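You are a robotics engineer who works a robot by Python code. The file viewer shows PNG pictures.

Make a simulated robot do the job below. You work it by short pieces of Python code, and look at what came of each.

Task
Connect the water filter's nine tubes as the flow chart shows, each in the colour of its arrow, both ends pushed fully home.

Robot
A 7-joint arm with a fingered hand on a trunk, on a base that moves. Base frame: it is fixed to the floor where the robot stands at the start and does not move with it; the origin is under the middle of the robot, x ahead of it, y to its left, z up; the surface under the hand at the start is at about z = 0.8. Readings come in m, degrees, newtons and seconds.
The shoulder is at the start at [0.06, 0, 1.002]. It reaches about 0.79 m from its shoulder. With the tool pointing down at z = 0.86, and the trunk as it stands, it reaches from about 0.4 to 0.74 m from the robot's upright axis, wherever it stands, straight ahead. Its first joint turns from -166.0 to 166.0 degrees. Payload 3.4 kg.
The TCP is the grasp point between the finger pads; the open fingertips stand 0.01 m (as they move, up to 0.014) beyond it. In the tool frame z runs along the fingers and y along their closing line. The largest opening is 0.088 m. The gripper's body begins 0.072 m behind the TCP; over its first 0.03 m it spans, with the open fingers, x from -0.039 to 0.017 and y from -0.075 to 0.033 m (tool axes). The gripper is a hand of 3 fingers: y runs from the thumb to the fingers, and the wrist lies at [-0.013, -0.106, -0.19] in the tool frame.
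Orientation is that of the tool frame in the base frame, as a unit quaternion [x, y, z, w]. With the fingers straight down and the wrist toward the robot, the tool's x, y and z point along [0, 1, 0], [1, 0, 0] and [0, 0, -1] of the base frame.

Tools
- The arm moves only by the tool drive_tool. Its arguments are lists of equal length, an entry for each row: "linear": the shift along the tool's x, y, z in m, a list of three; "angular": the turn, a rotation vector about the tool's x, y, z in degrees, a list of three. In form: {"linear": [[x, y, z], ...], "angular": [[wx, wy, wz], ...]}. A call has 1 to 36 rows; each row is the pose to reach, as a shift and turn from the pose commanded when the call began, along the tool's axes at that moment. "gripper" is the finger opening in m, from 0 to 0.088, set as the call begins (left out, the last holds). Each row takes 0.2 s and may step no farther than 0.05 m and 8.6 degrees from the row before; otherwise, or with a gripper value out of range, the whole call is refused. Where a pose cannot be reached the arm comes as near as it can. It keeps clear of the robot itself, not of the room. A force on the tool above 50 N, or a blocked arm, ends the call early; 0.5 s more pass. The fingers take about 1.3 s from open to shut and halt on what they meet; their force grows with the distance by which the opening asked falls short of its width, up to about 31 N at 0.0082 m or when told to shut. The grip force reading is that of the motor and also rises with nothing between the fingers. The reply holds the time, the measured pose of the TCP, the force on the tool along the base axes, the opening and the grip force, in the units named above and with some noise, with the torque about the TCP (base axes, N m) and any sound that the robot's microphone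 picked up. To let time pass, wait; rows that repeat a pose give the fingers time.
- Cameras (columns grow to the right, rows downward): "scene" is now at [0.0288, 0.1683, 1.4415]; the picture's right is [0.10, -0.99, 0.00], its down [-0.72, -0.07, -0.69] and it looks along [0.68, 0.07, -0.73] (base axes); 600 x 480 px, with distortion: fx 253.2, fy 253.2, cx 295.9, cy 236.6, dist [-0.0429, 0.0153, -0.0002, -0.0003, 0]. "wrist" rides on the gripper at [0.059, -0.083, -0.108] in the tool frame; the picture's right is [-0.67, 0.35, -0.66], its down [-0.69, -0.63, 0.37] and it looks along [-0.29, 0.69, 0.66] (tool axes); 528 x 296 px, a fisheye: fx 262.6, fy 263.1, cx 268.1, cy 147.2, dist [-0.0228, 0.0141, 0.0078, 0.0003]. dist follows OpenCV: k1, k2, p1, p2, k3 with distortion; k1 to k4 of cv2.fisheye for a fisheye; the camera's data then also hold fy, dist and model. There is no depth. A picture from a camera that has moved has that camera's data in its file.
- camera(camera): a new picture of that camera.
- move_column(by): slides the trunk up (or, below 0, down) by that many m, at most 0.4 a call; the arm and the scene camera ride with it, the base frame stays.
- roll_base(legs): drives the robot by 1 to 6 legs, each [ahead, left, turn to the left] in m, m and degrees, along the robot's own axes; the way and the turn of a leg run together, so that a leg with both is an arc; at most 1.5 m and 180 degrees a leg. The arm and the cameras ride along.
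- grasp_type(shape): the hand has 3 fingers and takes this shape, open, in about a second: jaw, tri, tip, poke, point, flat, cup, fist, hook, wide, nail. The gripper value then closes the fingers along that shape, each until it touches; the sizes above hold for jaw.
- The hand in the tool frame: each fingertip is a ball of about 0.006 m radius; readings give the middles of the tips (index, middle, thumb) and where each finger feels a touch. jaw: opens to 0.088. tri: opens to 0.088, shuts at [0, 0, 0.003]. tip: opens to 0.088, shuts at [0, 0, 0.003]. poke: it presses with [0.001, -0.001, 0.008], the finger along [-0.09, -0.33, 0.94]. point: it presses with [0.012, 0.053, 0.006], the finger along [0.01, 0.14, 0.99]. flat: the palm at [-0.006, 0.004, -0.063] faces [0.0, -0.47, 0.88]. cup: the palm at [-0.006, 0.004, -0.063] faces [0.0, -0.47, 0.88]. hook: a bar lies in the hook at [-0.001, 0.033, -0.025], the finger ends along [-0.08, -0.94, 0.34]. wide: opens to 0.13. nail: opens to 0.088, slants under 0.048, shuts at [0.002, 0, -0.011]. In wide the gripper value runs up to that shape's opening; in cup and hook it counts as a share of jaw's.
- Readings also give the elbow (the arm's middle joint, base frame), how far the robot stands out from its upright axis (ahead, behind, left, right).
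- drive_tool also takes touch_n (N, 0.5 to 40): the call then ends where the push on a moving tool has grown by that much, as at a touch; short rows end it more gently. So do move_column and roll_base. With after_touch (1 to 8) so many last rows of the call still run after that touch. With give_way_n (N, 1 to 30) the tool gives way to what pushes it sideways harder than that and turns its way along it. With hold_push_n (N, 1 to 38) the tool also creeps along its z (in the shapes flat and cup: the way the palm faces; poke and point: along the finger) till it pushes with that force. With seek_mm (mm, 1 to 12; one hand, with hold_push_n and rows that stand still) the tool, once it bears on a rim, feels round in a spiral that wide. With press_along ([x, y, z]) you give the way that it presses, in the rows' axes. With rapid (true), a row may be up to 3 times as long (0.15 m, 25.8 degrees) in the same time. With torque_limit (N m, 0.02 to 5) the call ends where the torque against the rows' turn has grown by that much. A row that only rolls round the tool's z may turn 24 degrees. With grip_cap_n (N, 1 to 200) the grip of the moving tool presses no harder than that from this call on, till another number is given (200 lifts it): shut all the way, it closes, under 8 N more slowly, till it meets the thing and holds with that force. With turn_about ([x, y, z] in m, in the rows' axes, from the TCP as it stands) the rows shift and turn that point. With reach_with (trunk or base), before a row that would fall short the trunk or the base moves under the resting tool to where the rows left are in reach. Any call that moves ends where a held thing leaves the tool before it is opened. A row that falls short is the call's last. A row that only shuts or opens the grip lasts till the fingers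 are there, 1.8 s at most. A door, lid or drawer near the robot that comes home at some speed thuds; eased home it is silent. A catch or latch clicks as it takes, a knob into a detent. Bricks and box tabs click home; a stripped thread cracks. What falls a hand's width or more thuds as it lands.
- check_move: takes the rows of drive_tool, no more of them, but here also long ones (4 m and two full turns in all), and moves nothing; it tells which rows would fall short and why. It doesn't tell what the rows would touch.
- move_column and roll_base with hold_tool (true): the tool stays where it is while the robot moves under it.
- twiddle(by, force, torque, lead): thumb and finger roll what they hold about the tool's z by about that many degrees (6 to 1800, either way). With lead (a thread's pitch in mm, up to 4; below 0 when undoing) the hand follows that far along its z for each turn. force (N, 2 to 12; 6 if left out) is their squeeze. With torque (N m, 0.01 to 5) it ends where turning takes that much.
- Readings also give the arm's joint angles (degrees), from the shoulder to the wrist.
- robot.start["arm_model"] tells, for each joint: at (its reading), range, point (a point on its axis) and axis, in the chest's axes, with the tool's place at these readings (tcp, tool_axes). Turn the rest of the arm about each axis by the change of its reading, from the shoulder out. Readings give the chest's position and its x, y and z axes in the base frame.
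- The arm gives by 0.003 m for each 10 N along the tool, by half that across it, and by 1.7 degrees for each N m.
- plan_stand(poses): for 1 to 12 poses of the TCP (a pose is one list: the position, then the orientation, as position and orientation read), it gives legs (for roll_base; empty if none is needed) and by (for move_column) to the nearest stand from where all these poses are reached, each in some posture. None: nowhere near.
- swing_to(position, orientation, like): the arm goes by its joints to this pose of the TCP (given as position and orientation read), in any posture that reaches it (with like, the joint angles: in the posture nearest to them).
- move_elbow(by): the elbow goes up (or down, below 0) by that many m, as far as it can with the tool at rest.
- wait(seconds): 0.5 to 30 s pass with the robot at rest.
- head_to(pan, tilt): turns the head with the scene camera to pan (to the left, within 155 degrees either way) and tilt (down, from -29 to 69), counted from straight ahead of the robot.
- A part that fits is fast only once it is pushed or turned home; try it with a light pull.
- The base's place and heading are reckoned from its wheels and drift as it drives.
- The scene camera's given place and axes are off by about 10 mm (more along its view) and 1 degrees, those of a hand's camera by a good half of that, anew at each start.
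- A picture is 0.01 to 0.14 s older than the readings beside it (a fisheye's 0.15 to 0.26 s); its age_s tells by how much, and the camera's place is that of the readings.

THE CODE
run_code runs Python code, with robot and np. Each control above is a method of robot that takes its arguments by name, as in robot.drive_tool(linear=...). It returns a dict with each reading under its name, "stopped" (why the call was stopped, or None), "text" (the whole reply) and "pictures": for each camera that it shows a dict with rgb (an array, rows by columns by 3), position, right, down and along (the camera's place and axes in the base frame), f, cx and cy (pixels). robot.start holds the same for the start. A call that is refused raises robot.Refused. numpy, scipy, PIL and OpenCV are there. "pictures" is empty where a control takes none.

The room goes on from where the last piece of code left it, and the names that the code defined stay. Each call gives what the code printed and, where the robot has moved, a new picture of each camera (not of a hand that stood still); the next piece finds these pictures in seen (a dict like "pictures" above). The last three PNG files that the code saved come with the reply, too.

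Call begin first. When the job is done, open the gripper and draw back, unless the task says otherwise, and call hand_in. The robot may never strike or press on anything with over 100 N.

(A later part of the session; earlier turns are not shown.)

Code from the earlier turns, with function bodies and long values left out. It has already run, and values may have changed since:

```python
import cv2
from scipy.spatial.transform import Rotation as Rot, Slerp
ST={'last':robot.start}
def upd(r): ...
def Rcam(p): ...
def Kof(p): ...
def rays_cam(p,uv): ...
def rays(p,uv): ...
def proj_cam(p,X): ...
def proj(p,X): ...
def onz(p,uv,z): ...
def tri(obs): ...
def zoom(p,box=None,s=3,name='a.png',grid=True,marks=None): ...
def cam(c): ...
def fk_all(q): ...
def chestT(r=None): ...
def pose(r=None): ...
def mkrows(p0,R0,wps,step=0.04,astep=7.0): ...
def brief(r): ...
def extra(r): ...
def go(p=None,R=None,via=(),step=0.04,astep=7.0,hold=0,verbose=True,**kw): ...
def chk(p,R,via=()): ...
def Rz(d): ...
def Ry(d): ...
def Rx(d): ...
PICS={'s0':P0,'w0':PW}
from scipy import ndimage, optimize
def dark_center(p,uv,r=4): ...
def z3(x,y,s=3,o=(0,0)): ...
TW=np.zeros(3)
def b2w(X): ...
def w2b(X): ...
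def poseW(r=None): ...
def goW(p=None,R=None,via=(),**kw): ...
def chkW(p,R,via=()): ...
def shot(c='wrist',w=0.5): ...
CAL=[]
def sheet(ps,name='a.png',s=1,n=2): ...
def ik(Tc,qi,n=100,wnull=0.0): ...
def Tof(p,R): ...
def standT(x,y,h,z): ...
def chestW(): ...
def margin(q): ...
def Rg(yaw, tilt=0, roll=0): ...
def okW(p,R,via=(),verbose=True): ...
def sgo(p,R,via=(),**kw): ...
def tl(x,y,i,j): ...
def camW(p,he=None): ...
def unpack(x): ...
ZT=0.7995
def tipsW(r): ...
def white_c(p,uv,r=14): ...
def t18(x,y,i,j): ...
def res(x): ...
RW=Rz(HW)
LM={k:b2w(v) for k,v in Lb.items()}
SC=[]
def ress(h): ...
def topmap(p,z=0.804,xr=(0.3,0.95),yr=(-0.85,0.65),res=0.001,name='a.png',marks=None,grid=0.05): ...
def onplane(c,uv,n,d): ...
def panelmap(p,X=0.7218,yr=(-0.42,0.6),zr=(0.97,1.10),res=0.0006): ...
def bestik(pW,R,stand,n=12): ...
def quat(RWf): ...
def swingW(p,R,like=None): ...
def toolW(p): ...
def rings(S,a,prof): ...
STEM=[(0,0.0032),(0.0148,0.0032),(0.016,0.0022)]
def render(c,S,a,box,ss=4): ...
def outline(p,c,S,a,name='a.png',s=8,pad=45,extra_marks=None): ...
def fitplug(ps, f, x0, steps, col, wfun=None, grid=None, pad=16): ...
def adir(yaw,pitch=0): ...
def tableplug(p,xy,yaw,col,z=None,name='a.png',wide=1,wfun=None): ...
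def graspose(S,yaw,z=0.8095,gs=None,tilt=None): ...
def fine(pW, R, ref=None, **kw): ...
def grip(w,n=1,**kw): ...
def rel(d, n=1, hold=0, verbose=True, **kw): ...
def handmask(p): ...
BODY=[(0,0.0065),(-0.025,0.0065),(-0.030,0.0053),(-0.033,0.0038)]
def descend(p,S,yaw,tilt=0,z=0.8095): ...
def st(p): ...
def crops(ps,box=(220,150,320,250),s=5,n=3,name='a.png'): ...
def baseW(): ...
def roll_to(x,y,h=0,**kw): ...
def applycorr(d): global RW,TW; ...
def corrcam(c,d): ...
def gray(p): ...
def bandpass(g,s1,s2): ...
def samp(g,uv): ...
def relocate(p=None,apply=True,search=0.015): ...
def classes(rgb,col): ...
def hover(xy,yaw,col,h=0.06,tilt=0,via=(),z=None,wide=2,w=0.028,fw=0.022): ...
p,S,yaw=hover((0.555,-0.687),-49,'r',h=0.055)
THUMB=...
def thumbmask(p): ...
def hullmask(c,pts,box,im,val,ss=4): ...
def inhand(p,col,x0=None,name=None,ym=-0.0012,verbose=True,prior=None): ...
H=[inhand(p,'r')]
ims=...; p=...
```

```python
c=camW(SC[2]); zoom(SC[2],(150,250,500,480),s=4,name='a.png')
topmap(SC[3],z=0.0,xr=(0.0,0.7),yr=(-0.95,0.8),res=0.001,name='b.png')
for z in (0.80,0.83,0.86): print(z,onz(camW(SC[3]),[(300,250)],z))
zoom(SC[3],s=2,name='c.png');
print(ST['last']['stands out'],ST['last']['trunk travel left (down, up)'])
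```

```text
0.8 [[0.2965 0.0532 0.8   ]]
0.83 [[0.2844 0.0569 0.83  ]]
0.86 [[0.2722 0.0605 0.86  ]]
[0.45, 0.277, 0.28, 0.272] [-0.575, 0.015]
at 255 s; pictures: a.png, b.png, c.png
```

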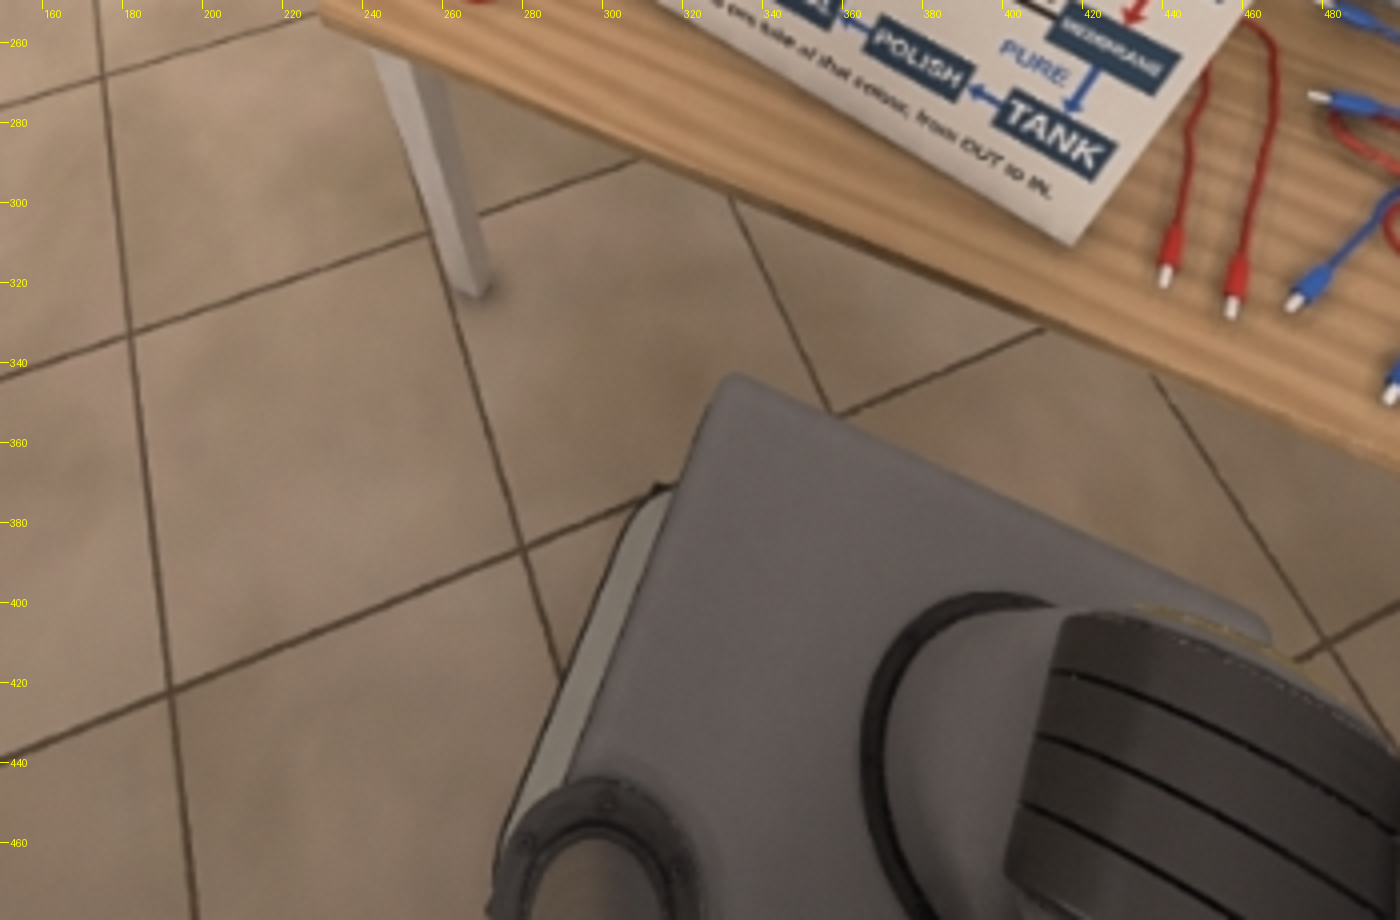

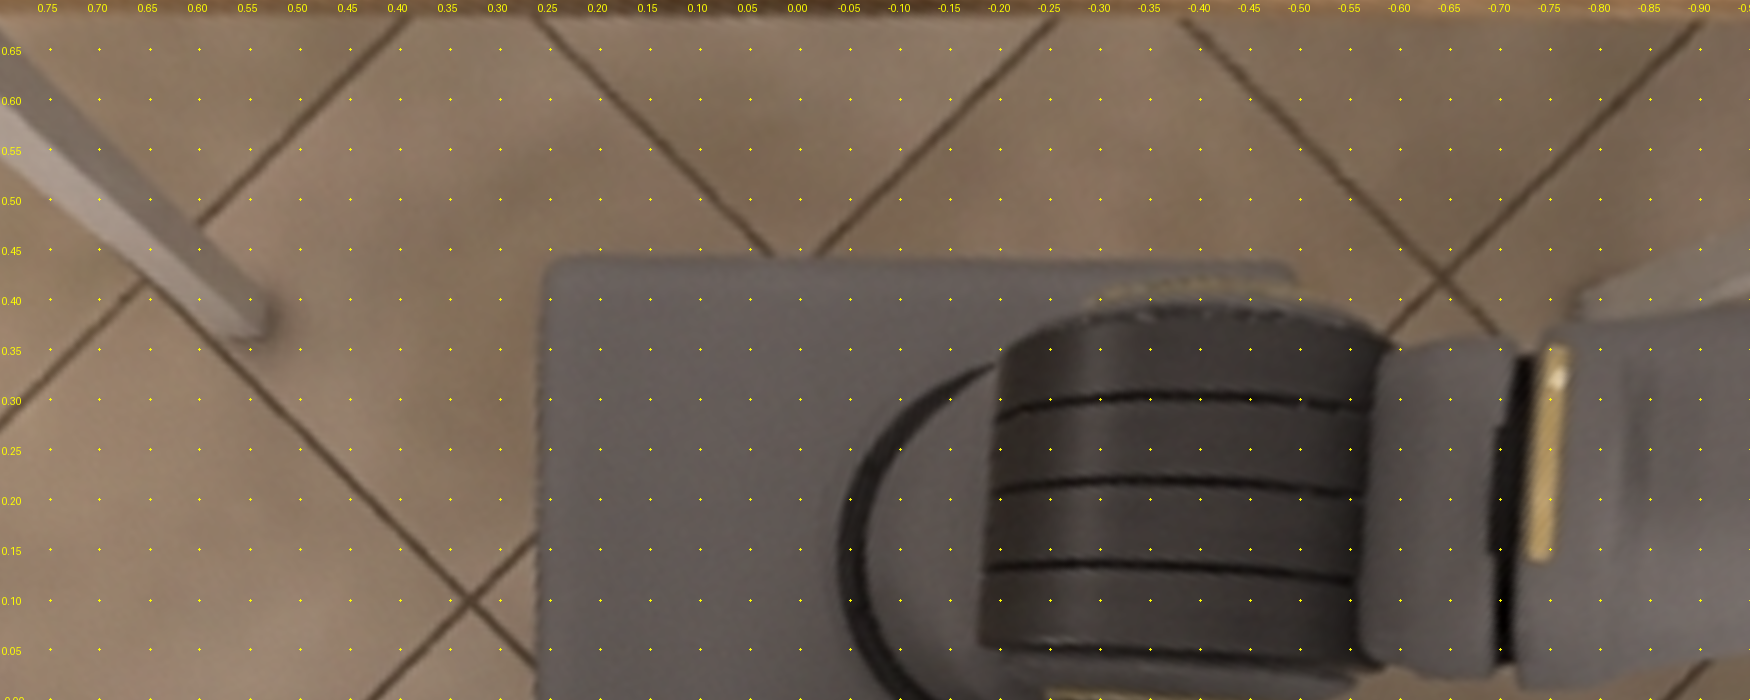

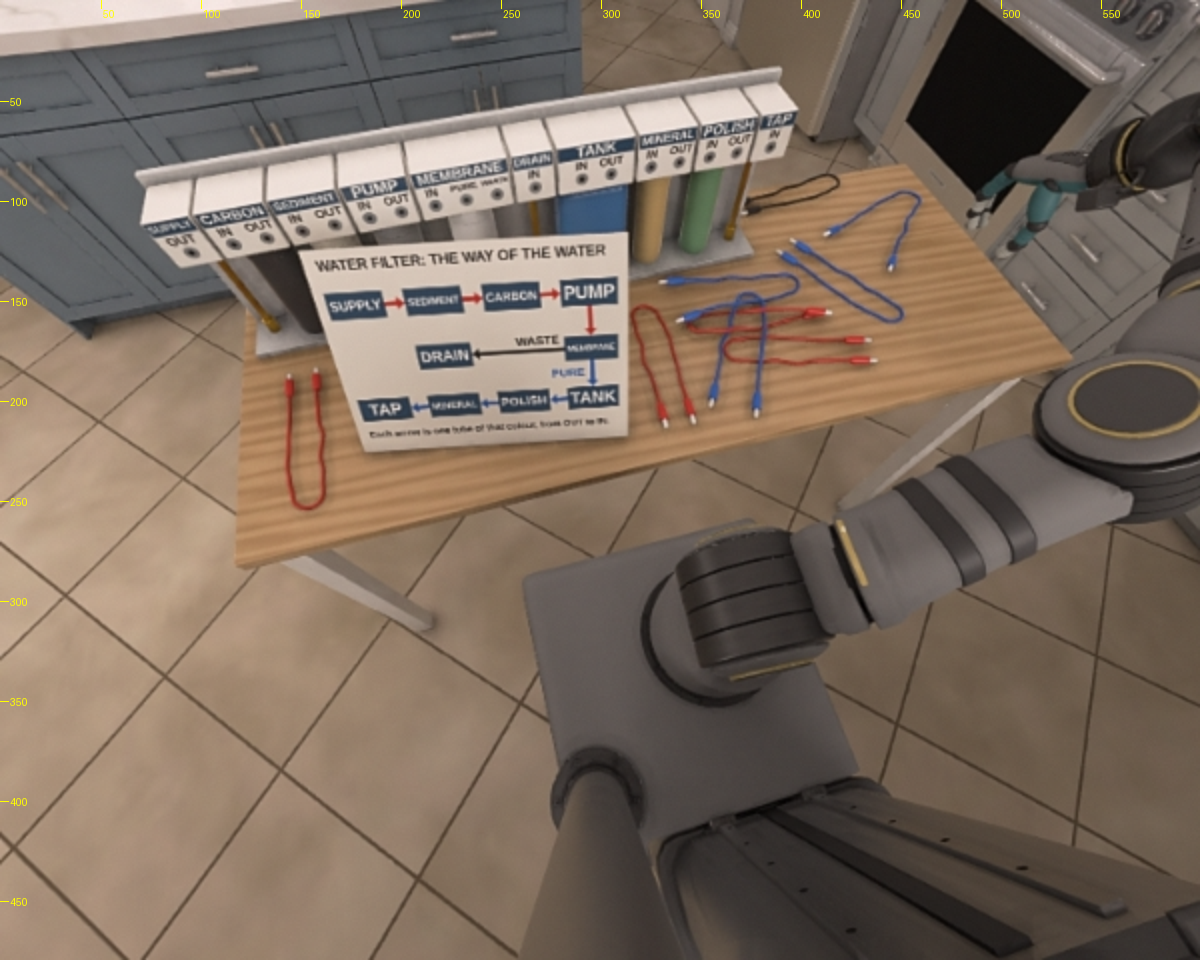

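```python
zoom(CAL[3],(0,20,100,160),s=8,name='a.png',marks=proj(camW(CAL[3]),[[0.19,y,z] for y in (0.19,0.1) for z in (0.82,0.78,0.74,0.70)]))
print(proj(camW(CAL[3]),[[0.19,y,z] for y in (0.19,0.1) for z in (0.82,0.78,0.74,0.70)]))
X,e=tri([(camW(CAL[3]),(39,76)),(camW(dict(PICS['s3'],RW=RW0 if 'RW0' in globals() else CAL[3]['RW'],TW=np.zeros(3))),(275,425))]); print(X,e)
```

```text
[[ 45.7433  84.0761]
 [ 45.8556  94.6554]
 [ 46.1251 104.1162]
 [ 46.5036 112.6097]
 [ 16.6493 116.5169]
 [ 19.1771 125.985 ]
 [ 21.546  134.3143]
 [ 23.7585 141.687 ]]
[0.1727 0.1837 0.8374] [array([-1.1816,  0.4805]), array([-1.1374, -0.7366])]
at 255 s; pictures: a.png
```

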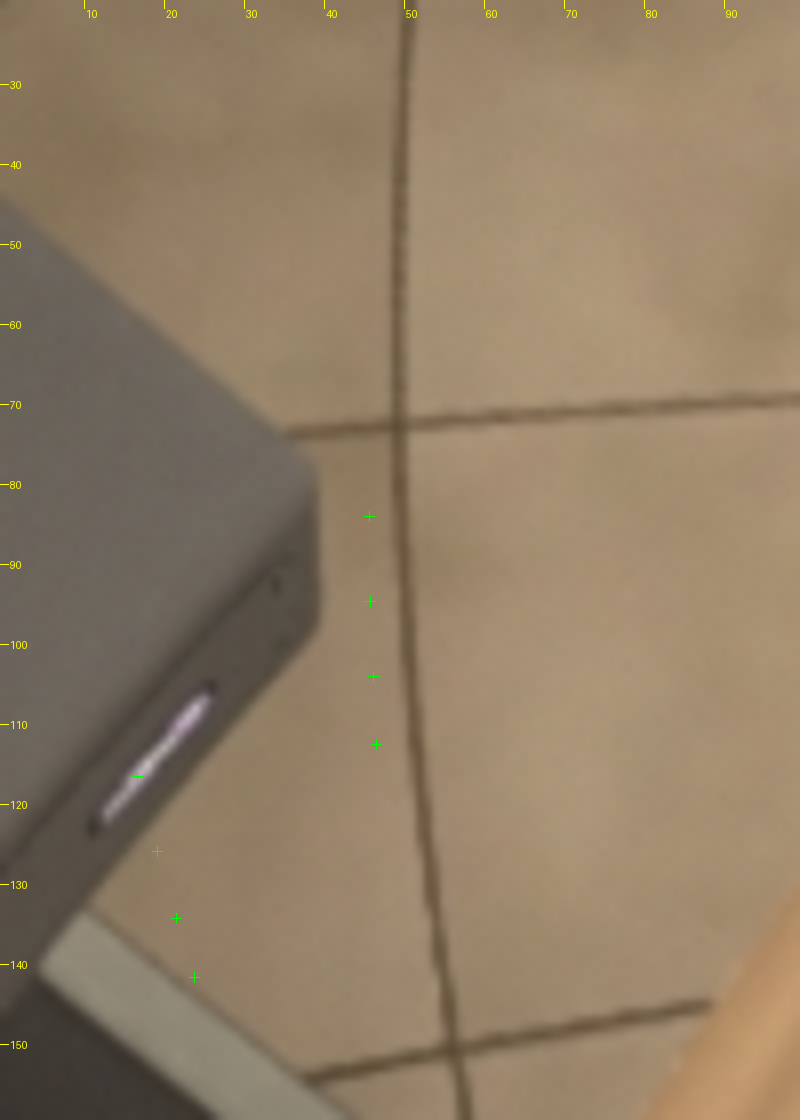

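```python
def both(w=0.5):
    s=shot('scene',w); p=cam('wrist'); p['r']=s['r']; p['RW']=RW.copy(); p['TW']=TW.copy(); return s,p
r=sgo((0.43,-0.50,1.39),Rg(-20,65),step=0.02)
upd(robot.head_to(pan=-10,tilt=45))
r=upd(robot.roll_base(legs=[[-0.07,0,-0.5],[0,0.75,0]])); print(baseW(),r['stopped'],extra(r))
s,p=both(); print(st(p)); zoom(s,(150,60,450,400),s=3,name='a.png'); crops([p],n=1,name='b.png')
```

```text
t=257.2 p=[ 0.5645 -0.3481  1.3924] F=[0.7, -0.1, 0.5] w=0.0058 ff=24.3 q=[23.6, -42.3, -0.2, 106.6, 46.5, 61.5, -118.5] stopped=None err mm [-0.3  0.3  2.4] deg 0.4 ['touch: [[0.0079, 0.0071, 0.0029], [-0.0084, 0.0056, 0.0034], [-0.0005, -0.0069, 0.0023]]', "joints allow a turn about the tool's z of: [0.0, -120.0]"]
[-0.0003  0.2665  0.5634] None ['touch: [[0.008, 0.0075, 0.0034], [-0.009, 0.0049, 0.0022], [0.0008, -0.0068, 0.0028]]']
t=265.1 w=0.0068 ff=24.1 tips=[[0.0077, 0.0089, 0.0026], [-0.0116, 0.0082, 0.0024], [0.001, -0.0111, 0.0019]] ['mean force: [-0.02, 0.06, -0.89]', 'touch: [[0.0074, 0.0084, 0.0033], [-0.0113, 0.0049, 0.0017], [-0.0004, -0.0073, 0.002]]']
at 266 s; pictures: scene, wrist, a.png, b.png
```

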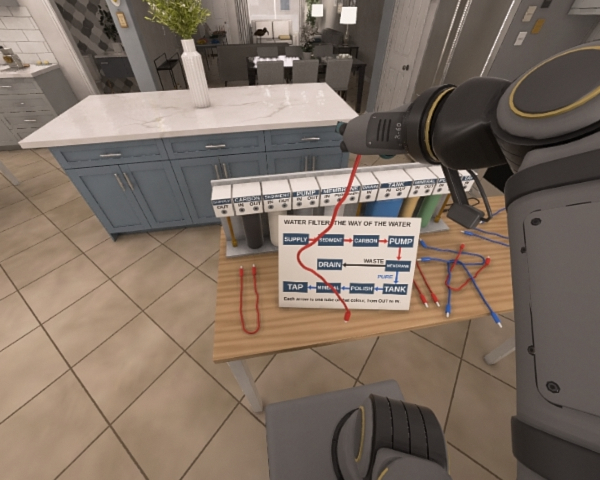

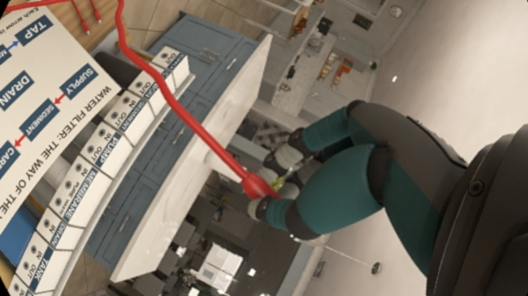

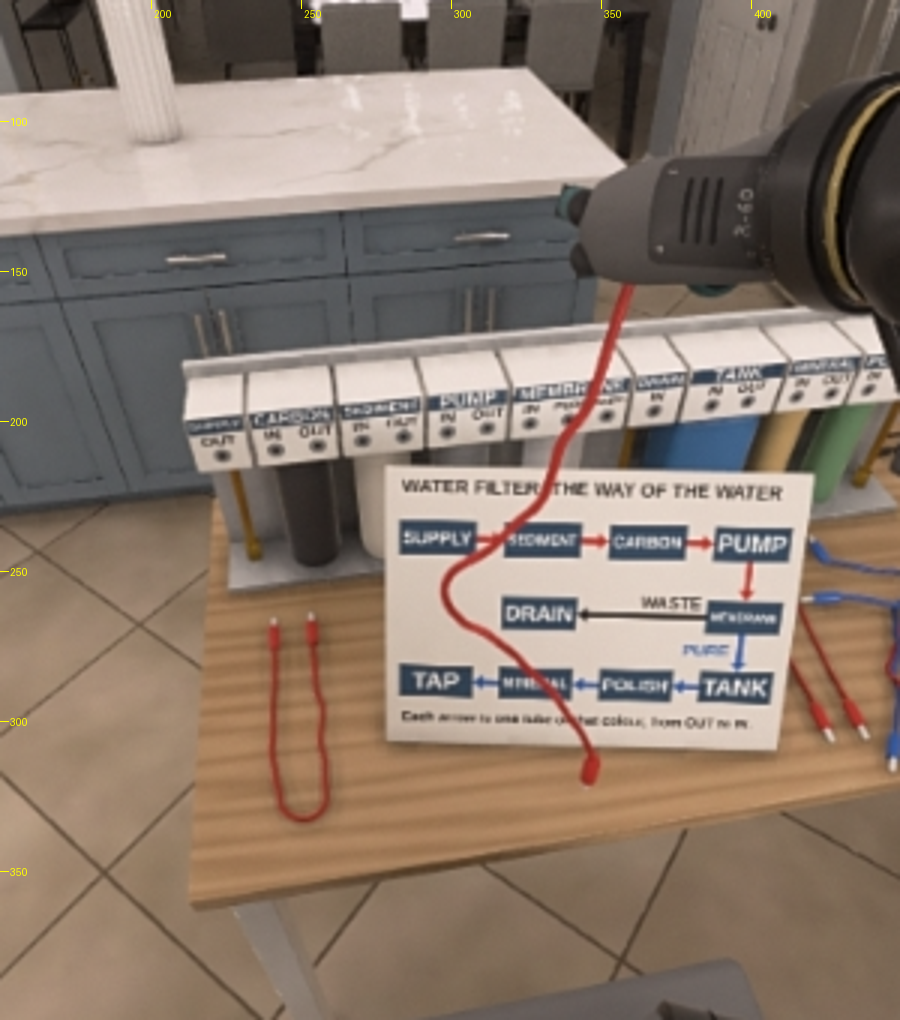

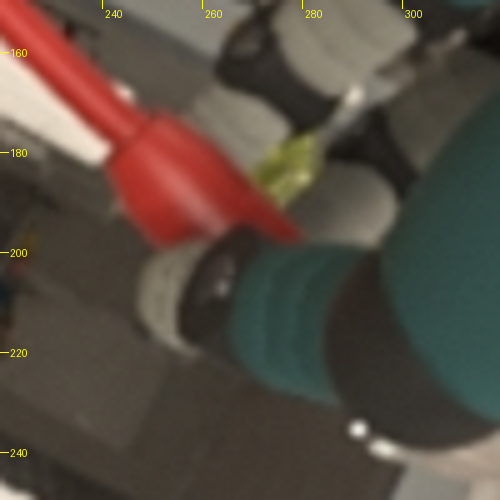

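```python
from scipy.spatial import cKDTree
def quadpts(a,b,c,d,n=40):
    u,v=np.meshgrid(np.linspace(0,1,n),np.linspace(0,1,n)); u=u.ravel()[:,None]; v=v.ravel()[:,None]
    a,b,c,d=map(np.array,(a,b,c,d)); return (a*(1-u)+b*u)*(1-v)+(d*(1-u)+c*u)*v
sup_t=LM['TL']+(LM['TR']-LM['TL'])*0.2, LM['TL']+(LM['TR']-LM['TL'])*0.8
CH=np.vstack([quadpts(LM['TL'],LM['TR'],LM['BR'],LM['BL'],90),quadpts(sup_t[0]-[0.03,0,0.05],sup_t[1]-[0.03,0,0.05],[sup_t[1][0]+0.02,sup_t[1][1],0.8],[sup_t[0][0]+0.02,sup_t[0][1],0.8],50)])
CHT=cKDTree(CH)
BOXES={'header':([0.7218,-0.375,1.003],[0.815,0.566,1.075]),'back':([0.808,-0.385,0.8],[0.83,0.575,1.105]),'cans':([0.735,-0.36,0.8],[0.83,0.56,1.0]),'base':([0.72,-0.385,0.8],[0.85,0.575,0.81])}
HS_=[(s*0.007,0.016,0.003,0.007) for s in(1,-1)]+[(0,-0.016,0.003,0.007)]+[(s*0.008,0.028,-0.025,0.008) for s in(1,-1)]+[(s*0.008,0.035,-0.05,0.009) for s in(1,-1)]+[(s*0.008,0.022,-0.08,0.013) for s in(1,-1)]
HS_+=[(0,-0.032,-0.015,0.01),(0,-0.042,-0.04,0.013),(0,-0.04,-0.065,0.018),(-0.011,0,-0.098,0.028),(-0.011,-0.04,-0.105,0.03),(-0.012,-0.066,-0.138,0.044),(-0.013,-0.106,-0.19,0.052),(0.062,-0.09,-0.115,0.026),(0.03,-0.08,-0.125,0.016)]
HSP=np.array(HS_); HN=['tip']*3+['finger']*6+['thumb']*3+['palm']*2+['flange','wrist','camera','bracket']
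def clear(p,R,q=None,stand=None):
    C=p+HSP[:,:3]@R.T; rad=HSP[:,3]; names=list(HN)
    if q is not None:
        T,pts,_=fk_all(q); S_=chestW() if stand is None else stand; pts=pts@S_[:3,:3].T+S_[:3,3]
        ex=[(pts[5]+(pts[3]-pts[5])*t,0.045+0.025*t) for t in (0.2,0.4,0.6,0.8,1)]+[(pts[3]+(pts[1]-pts[3])*t,0.07) for t in (0.3,0.6)]
        C=np.vstack([C,[e[0] for e in ex]]); rad=np.r_[rad,[e[1] for e in ex]]; names+=['forearm']*5+['upper']*2
    out={}
    d=CHT.query(C)[0]-rad; out['chart']=(d.min(),names[d.argmin()])
    d=np.min([np.linalg.norm(np.maximum(np.maximum(np.array(lo)-C,C-np.array(hi)),0),axis=1) for lo,hi in BOXES.values()],axis=0)-rad; out['filter']=(d.min(),names[d.argmin()])
    d=(C[:,2]-ZT-rad)+1*(C[:,0]<0.26); d[:3]+=1; out['table']=(d.min(),names[d.argmin()])
    return out
def pathclear(wps,start=None,stand=None,q=None,verbose=True):
    p0,R0=poseW() if start is None else start; q=np.array(ST['last']['joint angles']) if q is None else q
    S_=chestW() if stand is None else stand; Si=np.linalg.inv(S_); worst={}; me=0; mm=999
    for p1,R1 in wps:
        p1=np.array(p1,float); rv=Rot.from_matrix(R0.T@R1).as_rotvec(); n=max(1,int(max(np.linalg.norm(p1-p0)/0.02,np.linalg.norm(rv)/0.12)))
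        for i in range(1,n+1):
            p=p0+(p1-p0)*i/n; R=R0@Rot.from_rotvec(rv*i/n).as_matrix()
            q,e=ik(Si@Tof(p,R),q,n=20); me=max(me,e); mm=min(mm,margin(q))
            for k,(d,nm) in clear(p,R,q,S_).items():
                if k not in worst or d<worst[k][0]: worst[k]=(round(d,3),nm,p.round(2).tolist())
        p0,R0=p1,R1
    if verbose: print('clear',worst,'ik err %.3f margin %.0f'%(me,mm),q.round(0))
    return worst,me,q
stand=standT(0.15,0.27,0,1.10)
wp1=[((0.42,0.42,1.36),Rg(-60,60))]
pathclear(wp1)
q,e=ik(np.linalg.inv(stand)@Tof(*wp1[0]),[0,-20,0,110,30,60,-60]); print(q,e)
wp2=[((0.46,0.43,1.27),Rg(-60,55)),((0.55,0.44,1.18),Rg(-50,40)),((0.63,0.44,1.11),Rg(-20,20)),((0.66,0.43,1.026),Rg(0,0)),((0.705,0.43,1.026),Rg(0,0))]
pathclear(wp2,start=(np.array(wp1[0][0]),wp1[0][1]),stand=stand,q=q);
okW(*wp1[0])
```

```text
clear {'chart': (np.float64(0.341), 'tip', [0.42, 0.42, 1.36]), 'filter': (np.float64(0.393), 'tip', [0.42, 0.42, 1.36]), 'table': (np.float64(0.538), 'camera', [0.42, 0.42, 1.36])} ik err 0.000 margin 27 [ 71. -57.  50.  83.  32.  64. -53.]
[ 19.0976 -50.313   42.5982  95.5087 -11.3225  72.6605 -26.0776] 3.891442260709046e-06
clear {'chart': (np.float64(0.032), 'thumb', [0.65, 0.43, 1.05]), 'filter': (np.float64(-0.0), 'finger', [0.7, 0.43, 1.03]), 'table': (np.float64(0.231), 'thumb', [0.66, 0.43, 1.03])} ik err 0.000 margin 28 [  1.  43.  13.  63.  30.  71. -91.]
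NOT OK (0.42, 0.42, 1.36) would fall short: row 2 (row 2: the arm would meet the robot's body; short by 0.035 m and 9.0 degrees; another posture of the arm reaches the last pose; with reach_with the robot looks for a place from which the rows are in reach)
fingertips at the last pose, as now bent (base frame): [[0.277, 0.53, 1.352], [0.284, 0.525, 1.369], [0.267, 0.515, 1.358]]
at 266 s; pictures: scene, wrist
```

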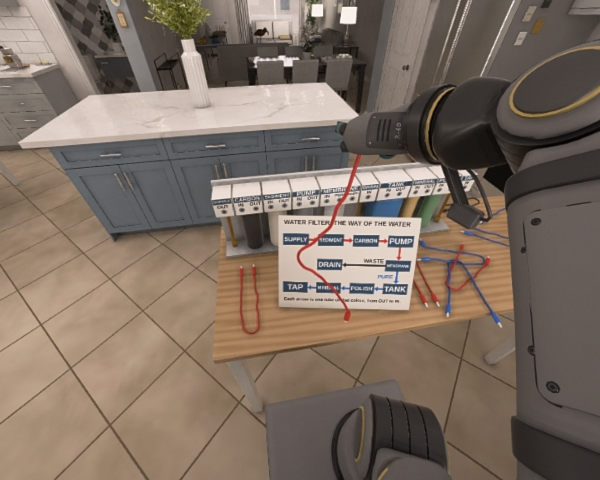

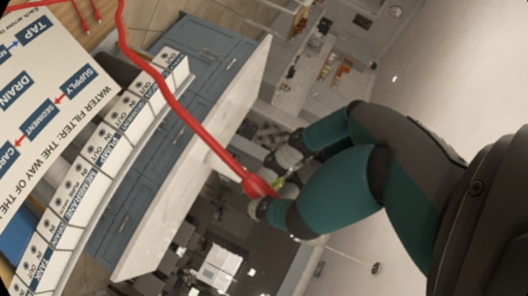

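```python
wp=[((0.42,0.44,1.35),Rg(-35,50)),((0.45,0.45,1.27),Rg(-45,45))]
pathclear(wp)
r=sgo(*wp[1],via=wp[:1],step=0.02,astep=5)
upd(robot.head_to(pan=10,tilt=48))
s,p=both(); print(st(p)); zoom(s,(150,60,450,400),s=3,name='a.png'); crops([p],n=1,name='b.png')
```

```text
clear {'chart': (np.float64(0.266), 'tip', [0.45, 0.45, 1.27]), 'filter': (np.float64(0.316), 'tip', [0.45, 0.45, 1.27]), 'table': (np.float64(0.471), 'thumb', [0.45, 0.45, 1.27])} ik err 0.000 margin 39 [ 60. -45.  58.  96.  38.  51. -58.]
t=269.4 p=[0.2913 0.5621 1.2701] F=[-0.7, -0.3, 0.5] w=0.0067 ff=24.0 q=[41.4, -27.1, 58.5, 96.8, 4.7, 44.6, -36.6] stopped=None err mm [-0.3  0.4  0.1] deg 0.5 ['touch: [[0.0071, 0.0073, 0.0031], [-0.0052, 0.0056, 0.0027], [-0.0004, -0.0067, 0.0024]]', "joints allow a turn about the tool's z of: [0.0, -80.0]"]
t=272.0 w=0.0068 ff=23.4 tips=[[0.0068, 0.0077, 0.0034], [-0.0099, 0.0082, 0.0017], [0.002, -0.0092, 0.0027]] ['mean force: [-0.24, -0.29, -0.64]', 'touch: [[0.0056, 0.0081, 0.0025], [-0.0083, 0.0059, 0.0024], [0.0013, -0.0072, 0.0021]]']
at 272 s; pictures: scene, wrist, a.png, b.png
```

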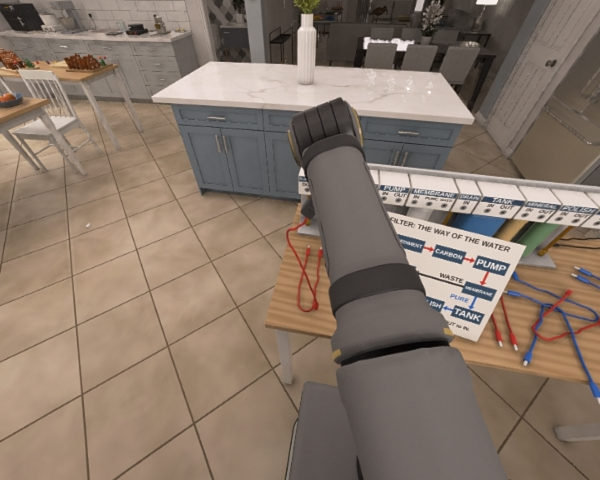

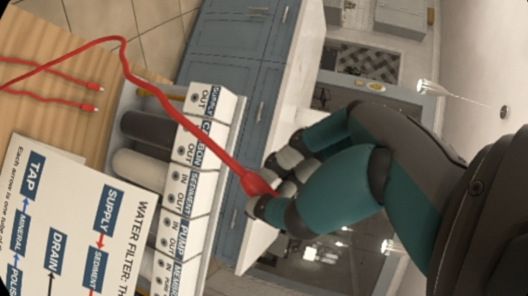

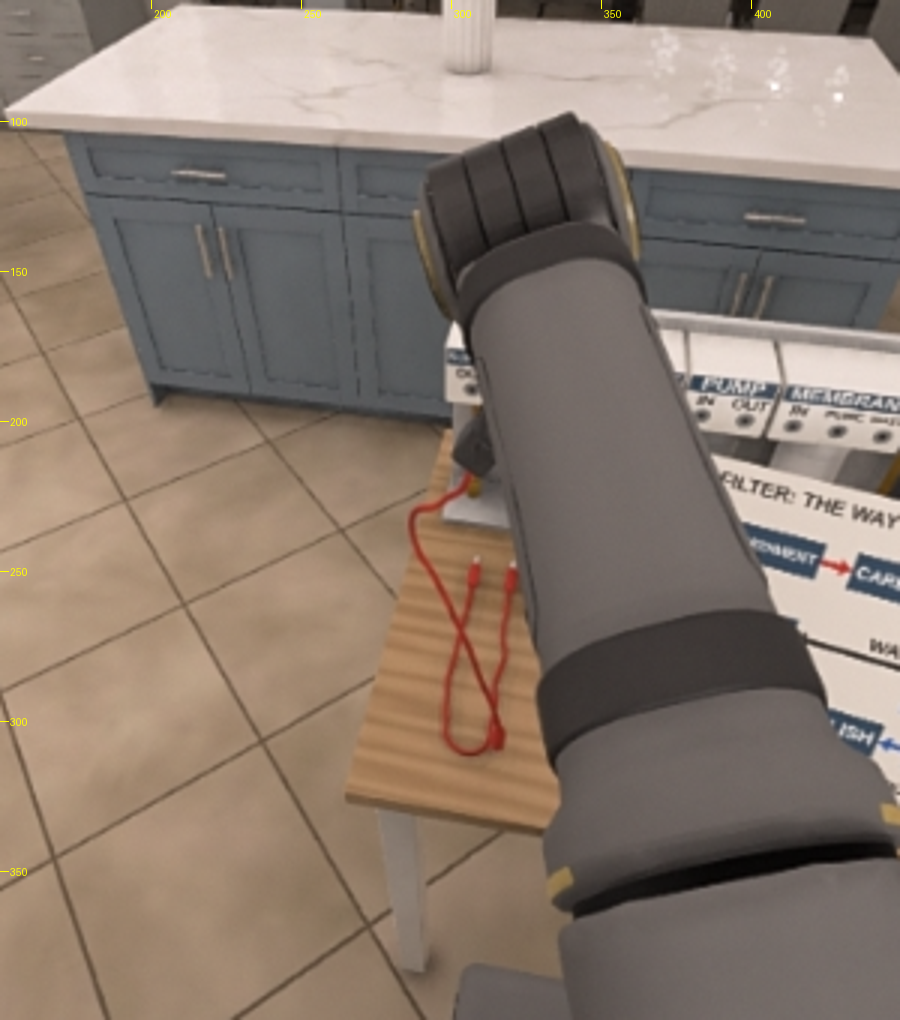

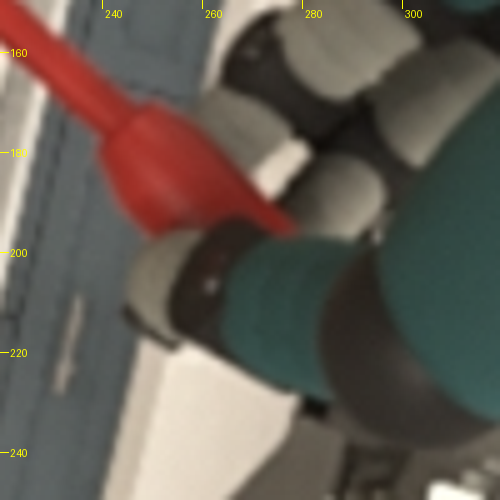

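```python
wp=[((0.44,0.43,1.31),Rg(-45,45)),((0.43,0.385,1.30),Rg(-45,45)),((0.44,0.385,1.25),Rg(-45,45)),((0.50,0.39,1.19),Rg(-45,40))]
pathclear(wp)
r=sgo(*wp[-1],via=wp[:-1],step=0.015,astep=5,grip_cap_n=18)
s,p=both(); print(st(p)); zoom(s,(200,150,400,400),s=4,name='a.png'); crops([p],n=1,name='b.png')
```

```text
clear {'chart': (np.float64(0.159), 'tip', [0.5, 0.39, 1.19]), 'filter': (np.float64(0.229), 'tip', [0.5, 0.39, 1.19]), 'table': (np.float64(0.392), 'thumb', [0.5, 0.39, 1.19])} ik err 0.000 margin 37 [ 43. -16.  58. 107.   2.  30. -40.]
t=276.6 p=[0.3583 0.5211 1.1905] F=[0.5, -0.6, 0.6] w=0.0050 ff=18.0 q=[40.8, -14.3, 55.4, 107.1, -0.3, 29.9, -38.6] stopped=None err mm [0.6 1.1 0.5] deg 0.3 ['touch: [[0.0077, 0.0056, 0.0068], [-0.0081, 0.0071, 0.0031], [-0.0018, -0.0065, 0.0038]]', "joints allow a turn about the tool's z of: [20.0, -100.0]"]
t=277.5 w=0.0050 ff=17.9 tips=[[0.0079, 0.0057, 0.0023], [-0.0076, 0.0109, 0.0038], [-0.0011, -0.0101, 0.002]] ['mean force: [-0.07, 0.27, -0.73]', 'touch: [[0.0079, 0.0056, 0.0075], [-0.0081, 0.0063, 0.0039], [-0.0019, -0.0058, 0.003]]']
at 277 s; pictures: scene, wrist, a.png, b.png
```

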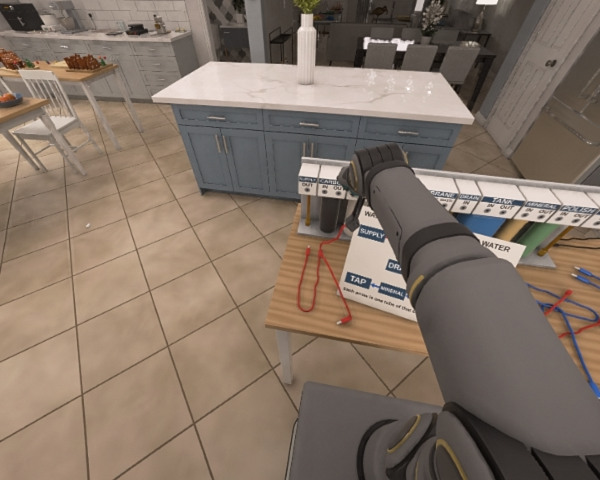

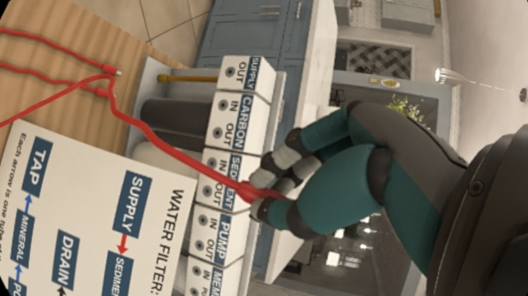

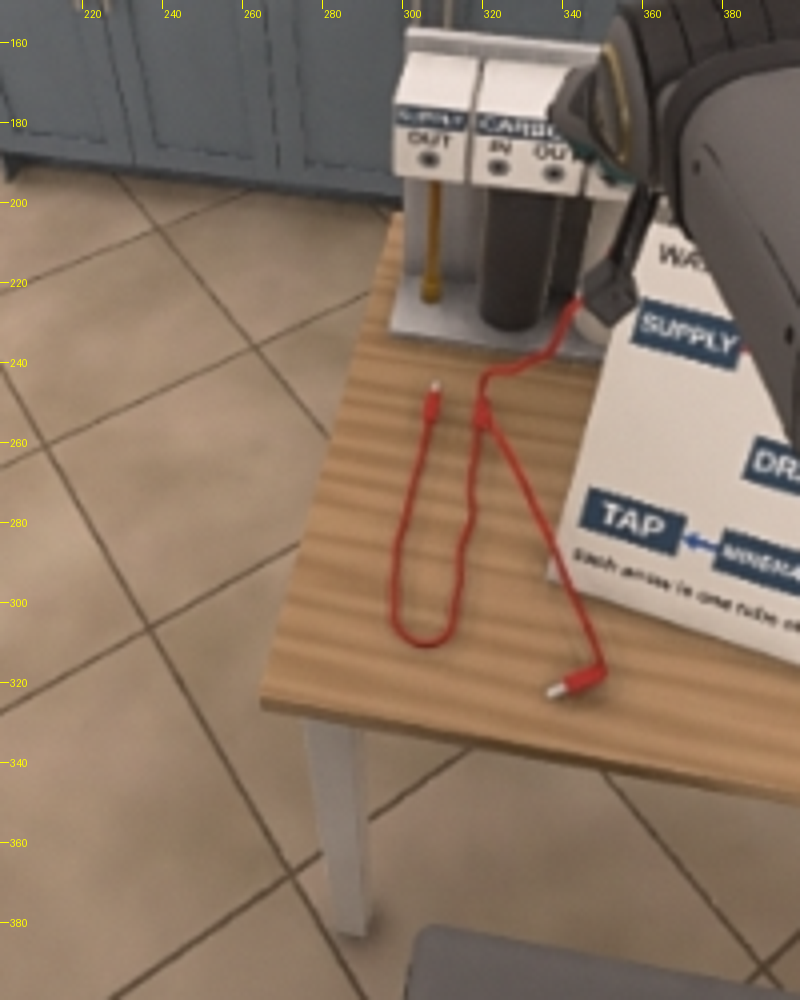

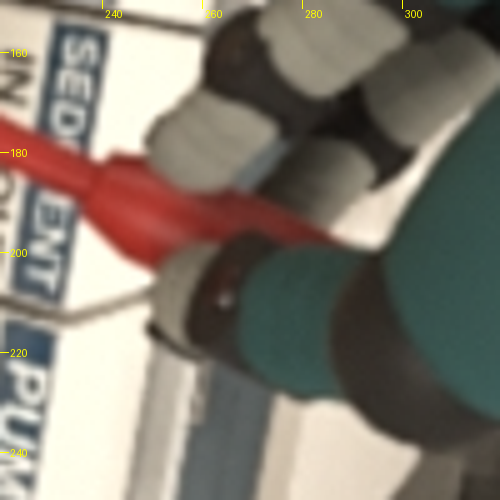

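```python
wp=[((0.46,0.43,1.09),Rg(-80,30)),((0.41,0.43,0.95),Rg(-125,15)),((0.395,0.42,0.825),Rg(-145,5))]
pathclear(wp)
r=sgo(*wp[-1],via=wp[:-1],step=0.025,astep=6)
s,p=both(); print(st(p)); zoom(s,(200,150,400,400),s=4,name='a.png'); crops([p],n=1,name='b.png')
```

```text
clear {'chart': (np.float64(0.064), 'tip', [0.4, 0.42, 0.82]), 'filter': (np.float64(0.226), 'tip', [0.48, 0.41, 1.15]), 'table': (np.float64(0.03), 'thumb', [0.4, 0.42, 0.82])} ik err 0.000 margin 12 [ 85. -72. 116. 112.  37.  44.  72.]
t=282.1 p=[0.2477 0.5138 0.8257] F=[0.9, 0.8, 1.7] w=0.0046 ff=18.0 q=[83.9, -72.3, 115.5, 113.2, 38.8, 43.3, 70.5] stopped=None err mm [-0.8 -2.5  0.7] deg 0.4 ['touch: [[0.0055, 0.0046, 0.0062], [-0.0085, 0.0074, 0.0039], [-0.0032, -0.0066, 0.0036]]', "joints allow a turn about the tool's z of: [130.0, -50.0]"]
t=283.1 w=0.0045 ff=18.0 tips=[[0.0079, 0.0058, 0.0026], [-0.009, 0.0112, 0.0051], [-0.0025, -0.0092, 0.0014]] ['mean force: [0.13, 0.26, 0.79]', 'touch: [[0.0077, 0.0049, 0.006], [-0.0089, 0.0072, 0.004], [-0.0022, -0.0058, 0.0024]]']
at 283 s; pictures: scene, wrist, a.png, b.png
```

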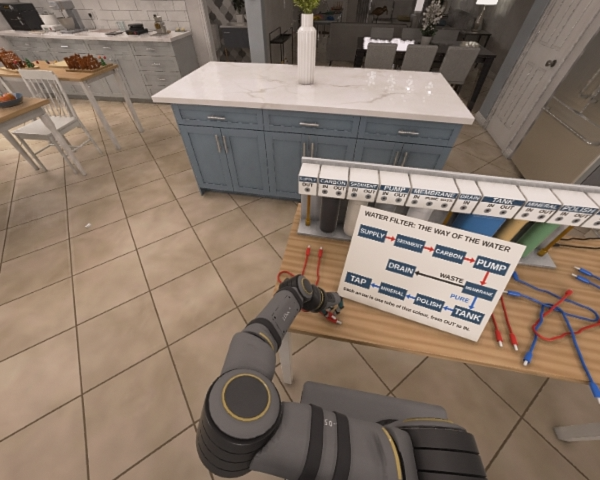

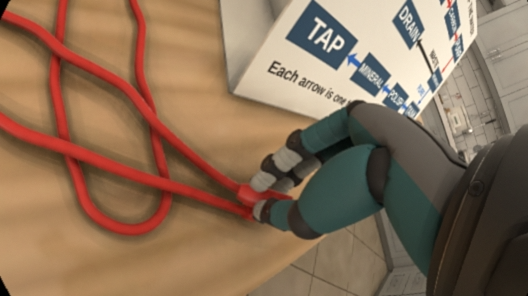

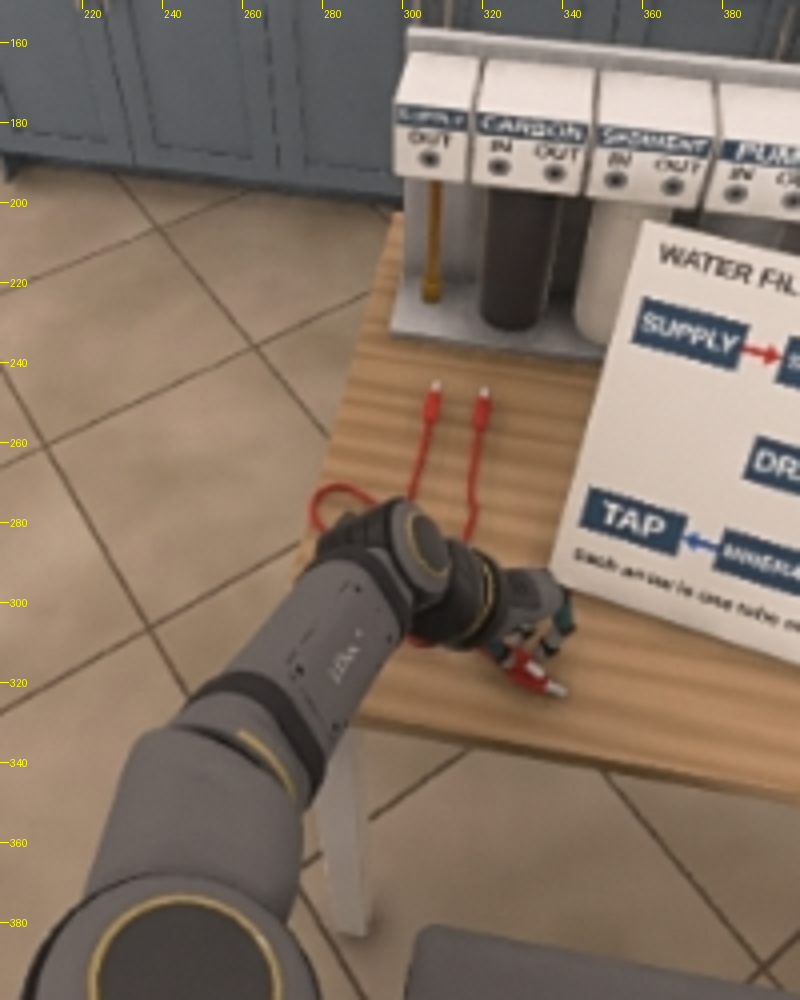

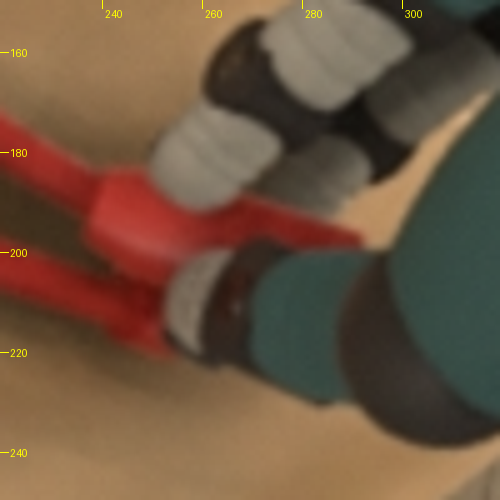

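```python
wp=[((0.40,0.42,0.835),Rg(-140,5)),((0.42,0.365,0.835),Rg(-125,5)),((0.42,0.365,0.817),Rg(-125,5))]
pathclear(wp)
r=sgo(*wp[-1],via=wp[:-1],step=0.012,astep=4)
grip(0.028,2)
rel([0,0,0.07],4)
sgo((0.40,0.36,0.93),Rg(-125,0))
s,p=both()
a,_=topmap(p,yr=(0.25,0.65),xr=(0.3,0.72),res=0.0005,name='a.png')
```

```text
clear {'chart': (np.float64(0.027), 'tip', [0.42, 0.36, 0.82]), 'filter': (np.float64(0.261), 'finger', [0.42, 0.36, 0.82]), 'table': (np.float64(0.022), 'thumb', [0.42, 0.36, 0.82])} ik err 0.000 margin 14 [ 95. -61. 124. 124.  40.  15.  43.]
t=285.3 p=[0.2896 0.4694 0.8164] F=[-0.7, -0.4, 6.7] w=0.0045 ff=18.2 q=[96.5, -60.2, 124.0, 124.2, 39.2, 14.1, 42.9] stopped=None err mm [ 0.4 -2.2 -0.6] deg 0.2 ['touch: [[0.0078, 0.0056, 0.0053], [-0.009, 0.0078, 0.0041], [-0.0038, -0.0059, 0.0032]]', "joints allow a turn about the tool's z of: [150.0, -30.0]"]
t=289.1 p=[0.2887 0.4681 0.8181] F=[0.1, -1.0, 0.9] w=0.0273 ff=0.0 q=[96.4, -60.0, 123.8, 124.3, 39.1, 14.3, 42.9] stopped=None [[0.0067, 0.0202, 0.0035], [-0.0075, 0.0194, 0.0045], [0.0001, -0.0211, 0.0029]] ['mean force: [0.01, -0.18, 0.45]', "joints allow a turn about the tool's z of: [150.0, -30.0]"]
t=290.4 W=[0.423  0.3623 0.8845] F=[ 0.   0.  -0.7] w=0.0273 ff=0.0 []
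t=291.4 p=[0.2684 0.4622 0.9301] F=[0.0, 0.5, -0.4] w=0.0273 ff=0.1 q=[73.7, -46.3, 96.7, 135.8, 31.4, 23.2, 40.9] stopped=None err mm [-3.3  1.5  0.1] deg 0.1 ["joints allow a turn about the tool's z of: [170.0, -40.0]"]
at 292 s; pictures: scene, wrist, a.png
```

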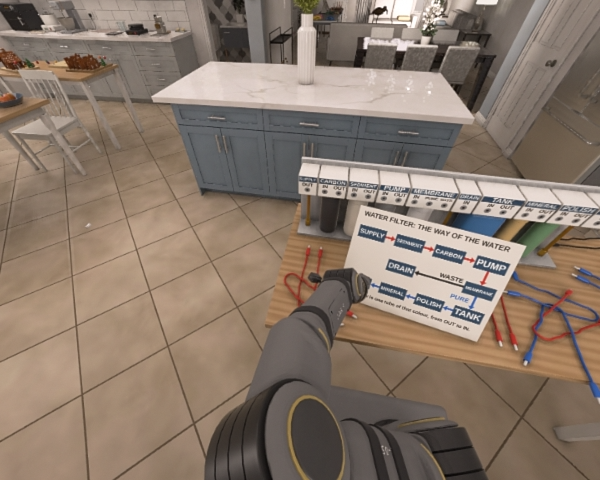

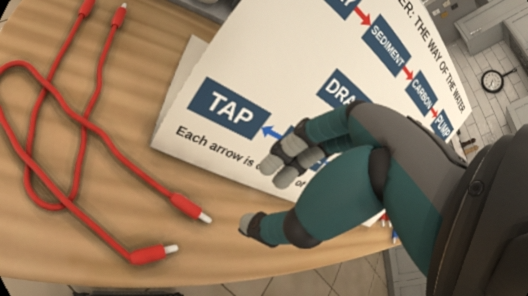

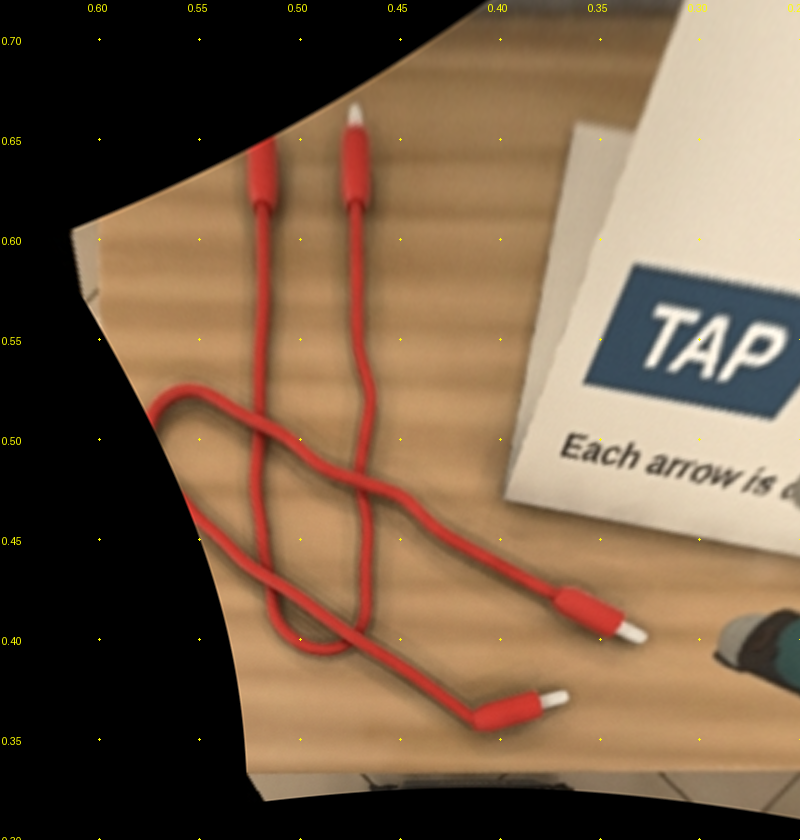

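```python
roll_to(-0.03,0.265,0); 
sgo((0.38,0.30,0.95),Rg(-75,0),verbose=False)
upd(robot.head_to(pan=-5,tilt=45)); s=relocate()
GS=0.015; 
p,S,yaw=hover((0.368,0.378),-76,'r',h=0.055,tilt=3,wide=3)
```

```text
base [-0.0312  0.2654  0.0145] stopped None [] w 0.0273
relocate [ 0.0006 -0.0025 -0.4786] scores [0.97 0.96 0.96 0.98 0.98 0.96 0.94 0.94 0.95 0.94 0.96 0.98]
base [-0.028   0.2626 -0.4642]
t=299.1 p=[0.2352 0.4622 0.8662] F=[0.5, 0.6, 0.3] w=0.0273 ff=0.0 q=[-2.3, 18.6, 16.3, 143.0, 25.6, -20.1, -26.7] stopped=None err mm [ 1.  -4.   1.7] deg 0.4 ["joints allow a turn about the tool's z of: [340.0, -230.0]"]
plug [0.3737 0.3776 0.8063] yaw -74.3 loss 408.5
at 300 s; pictures: scene, wrist, a.png
```

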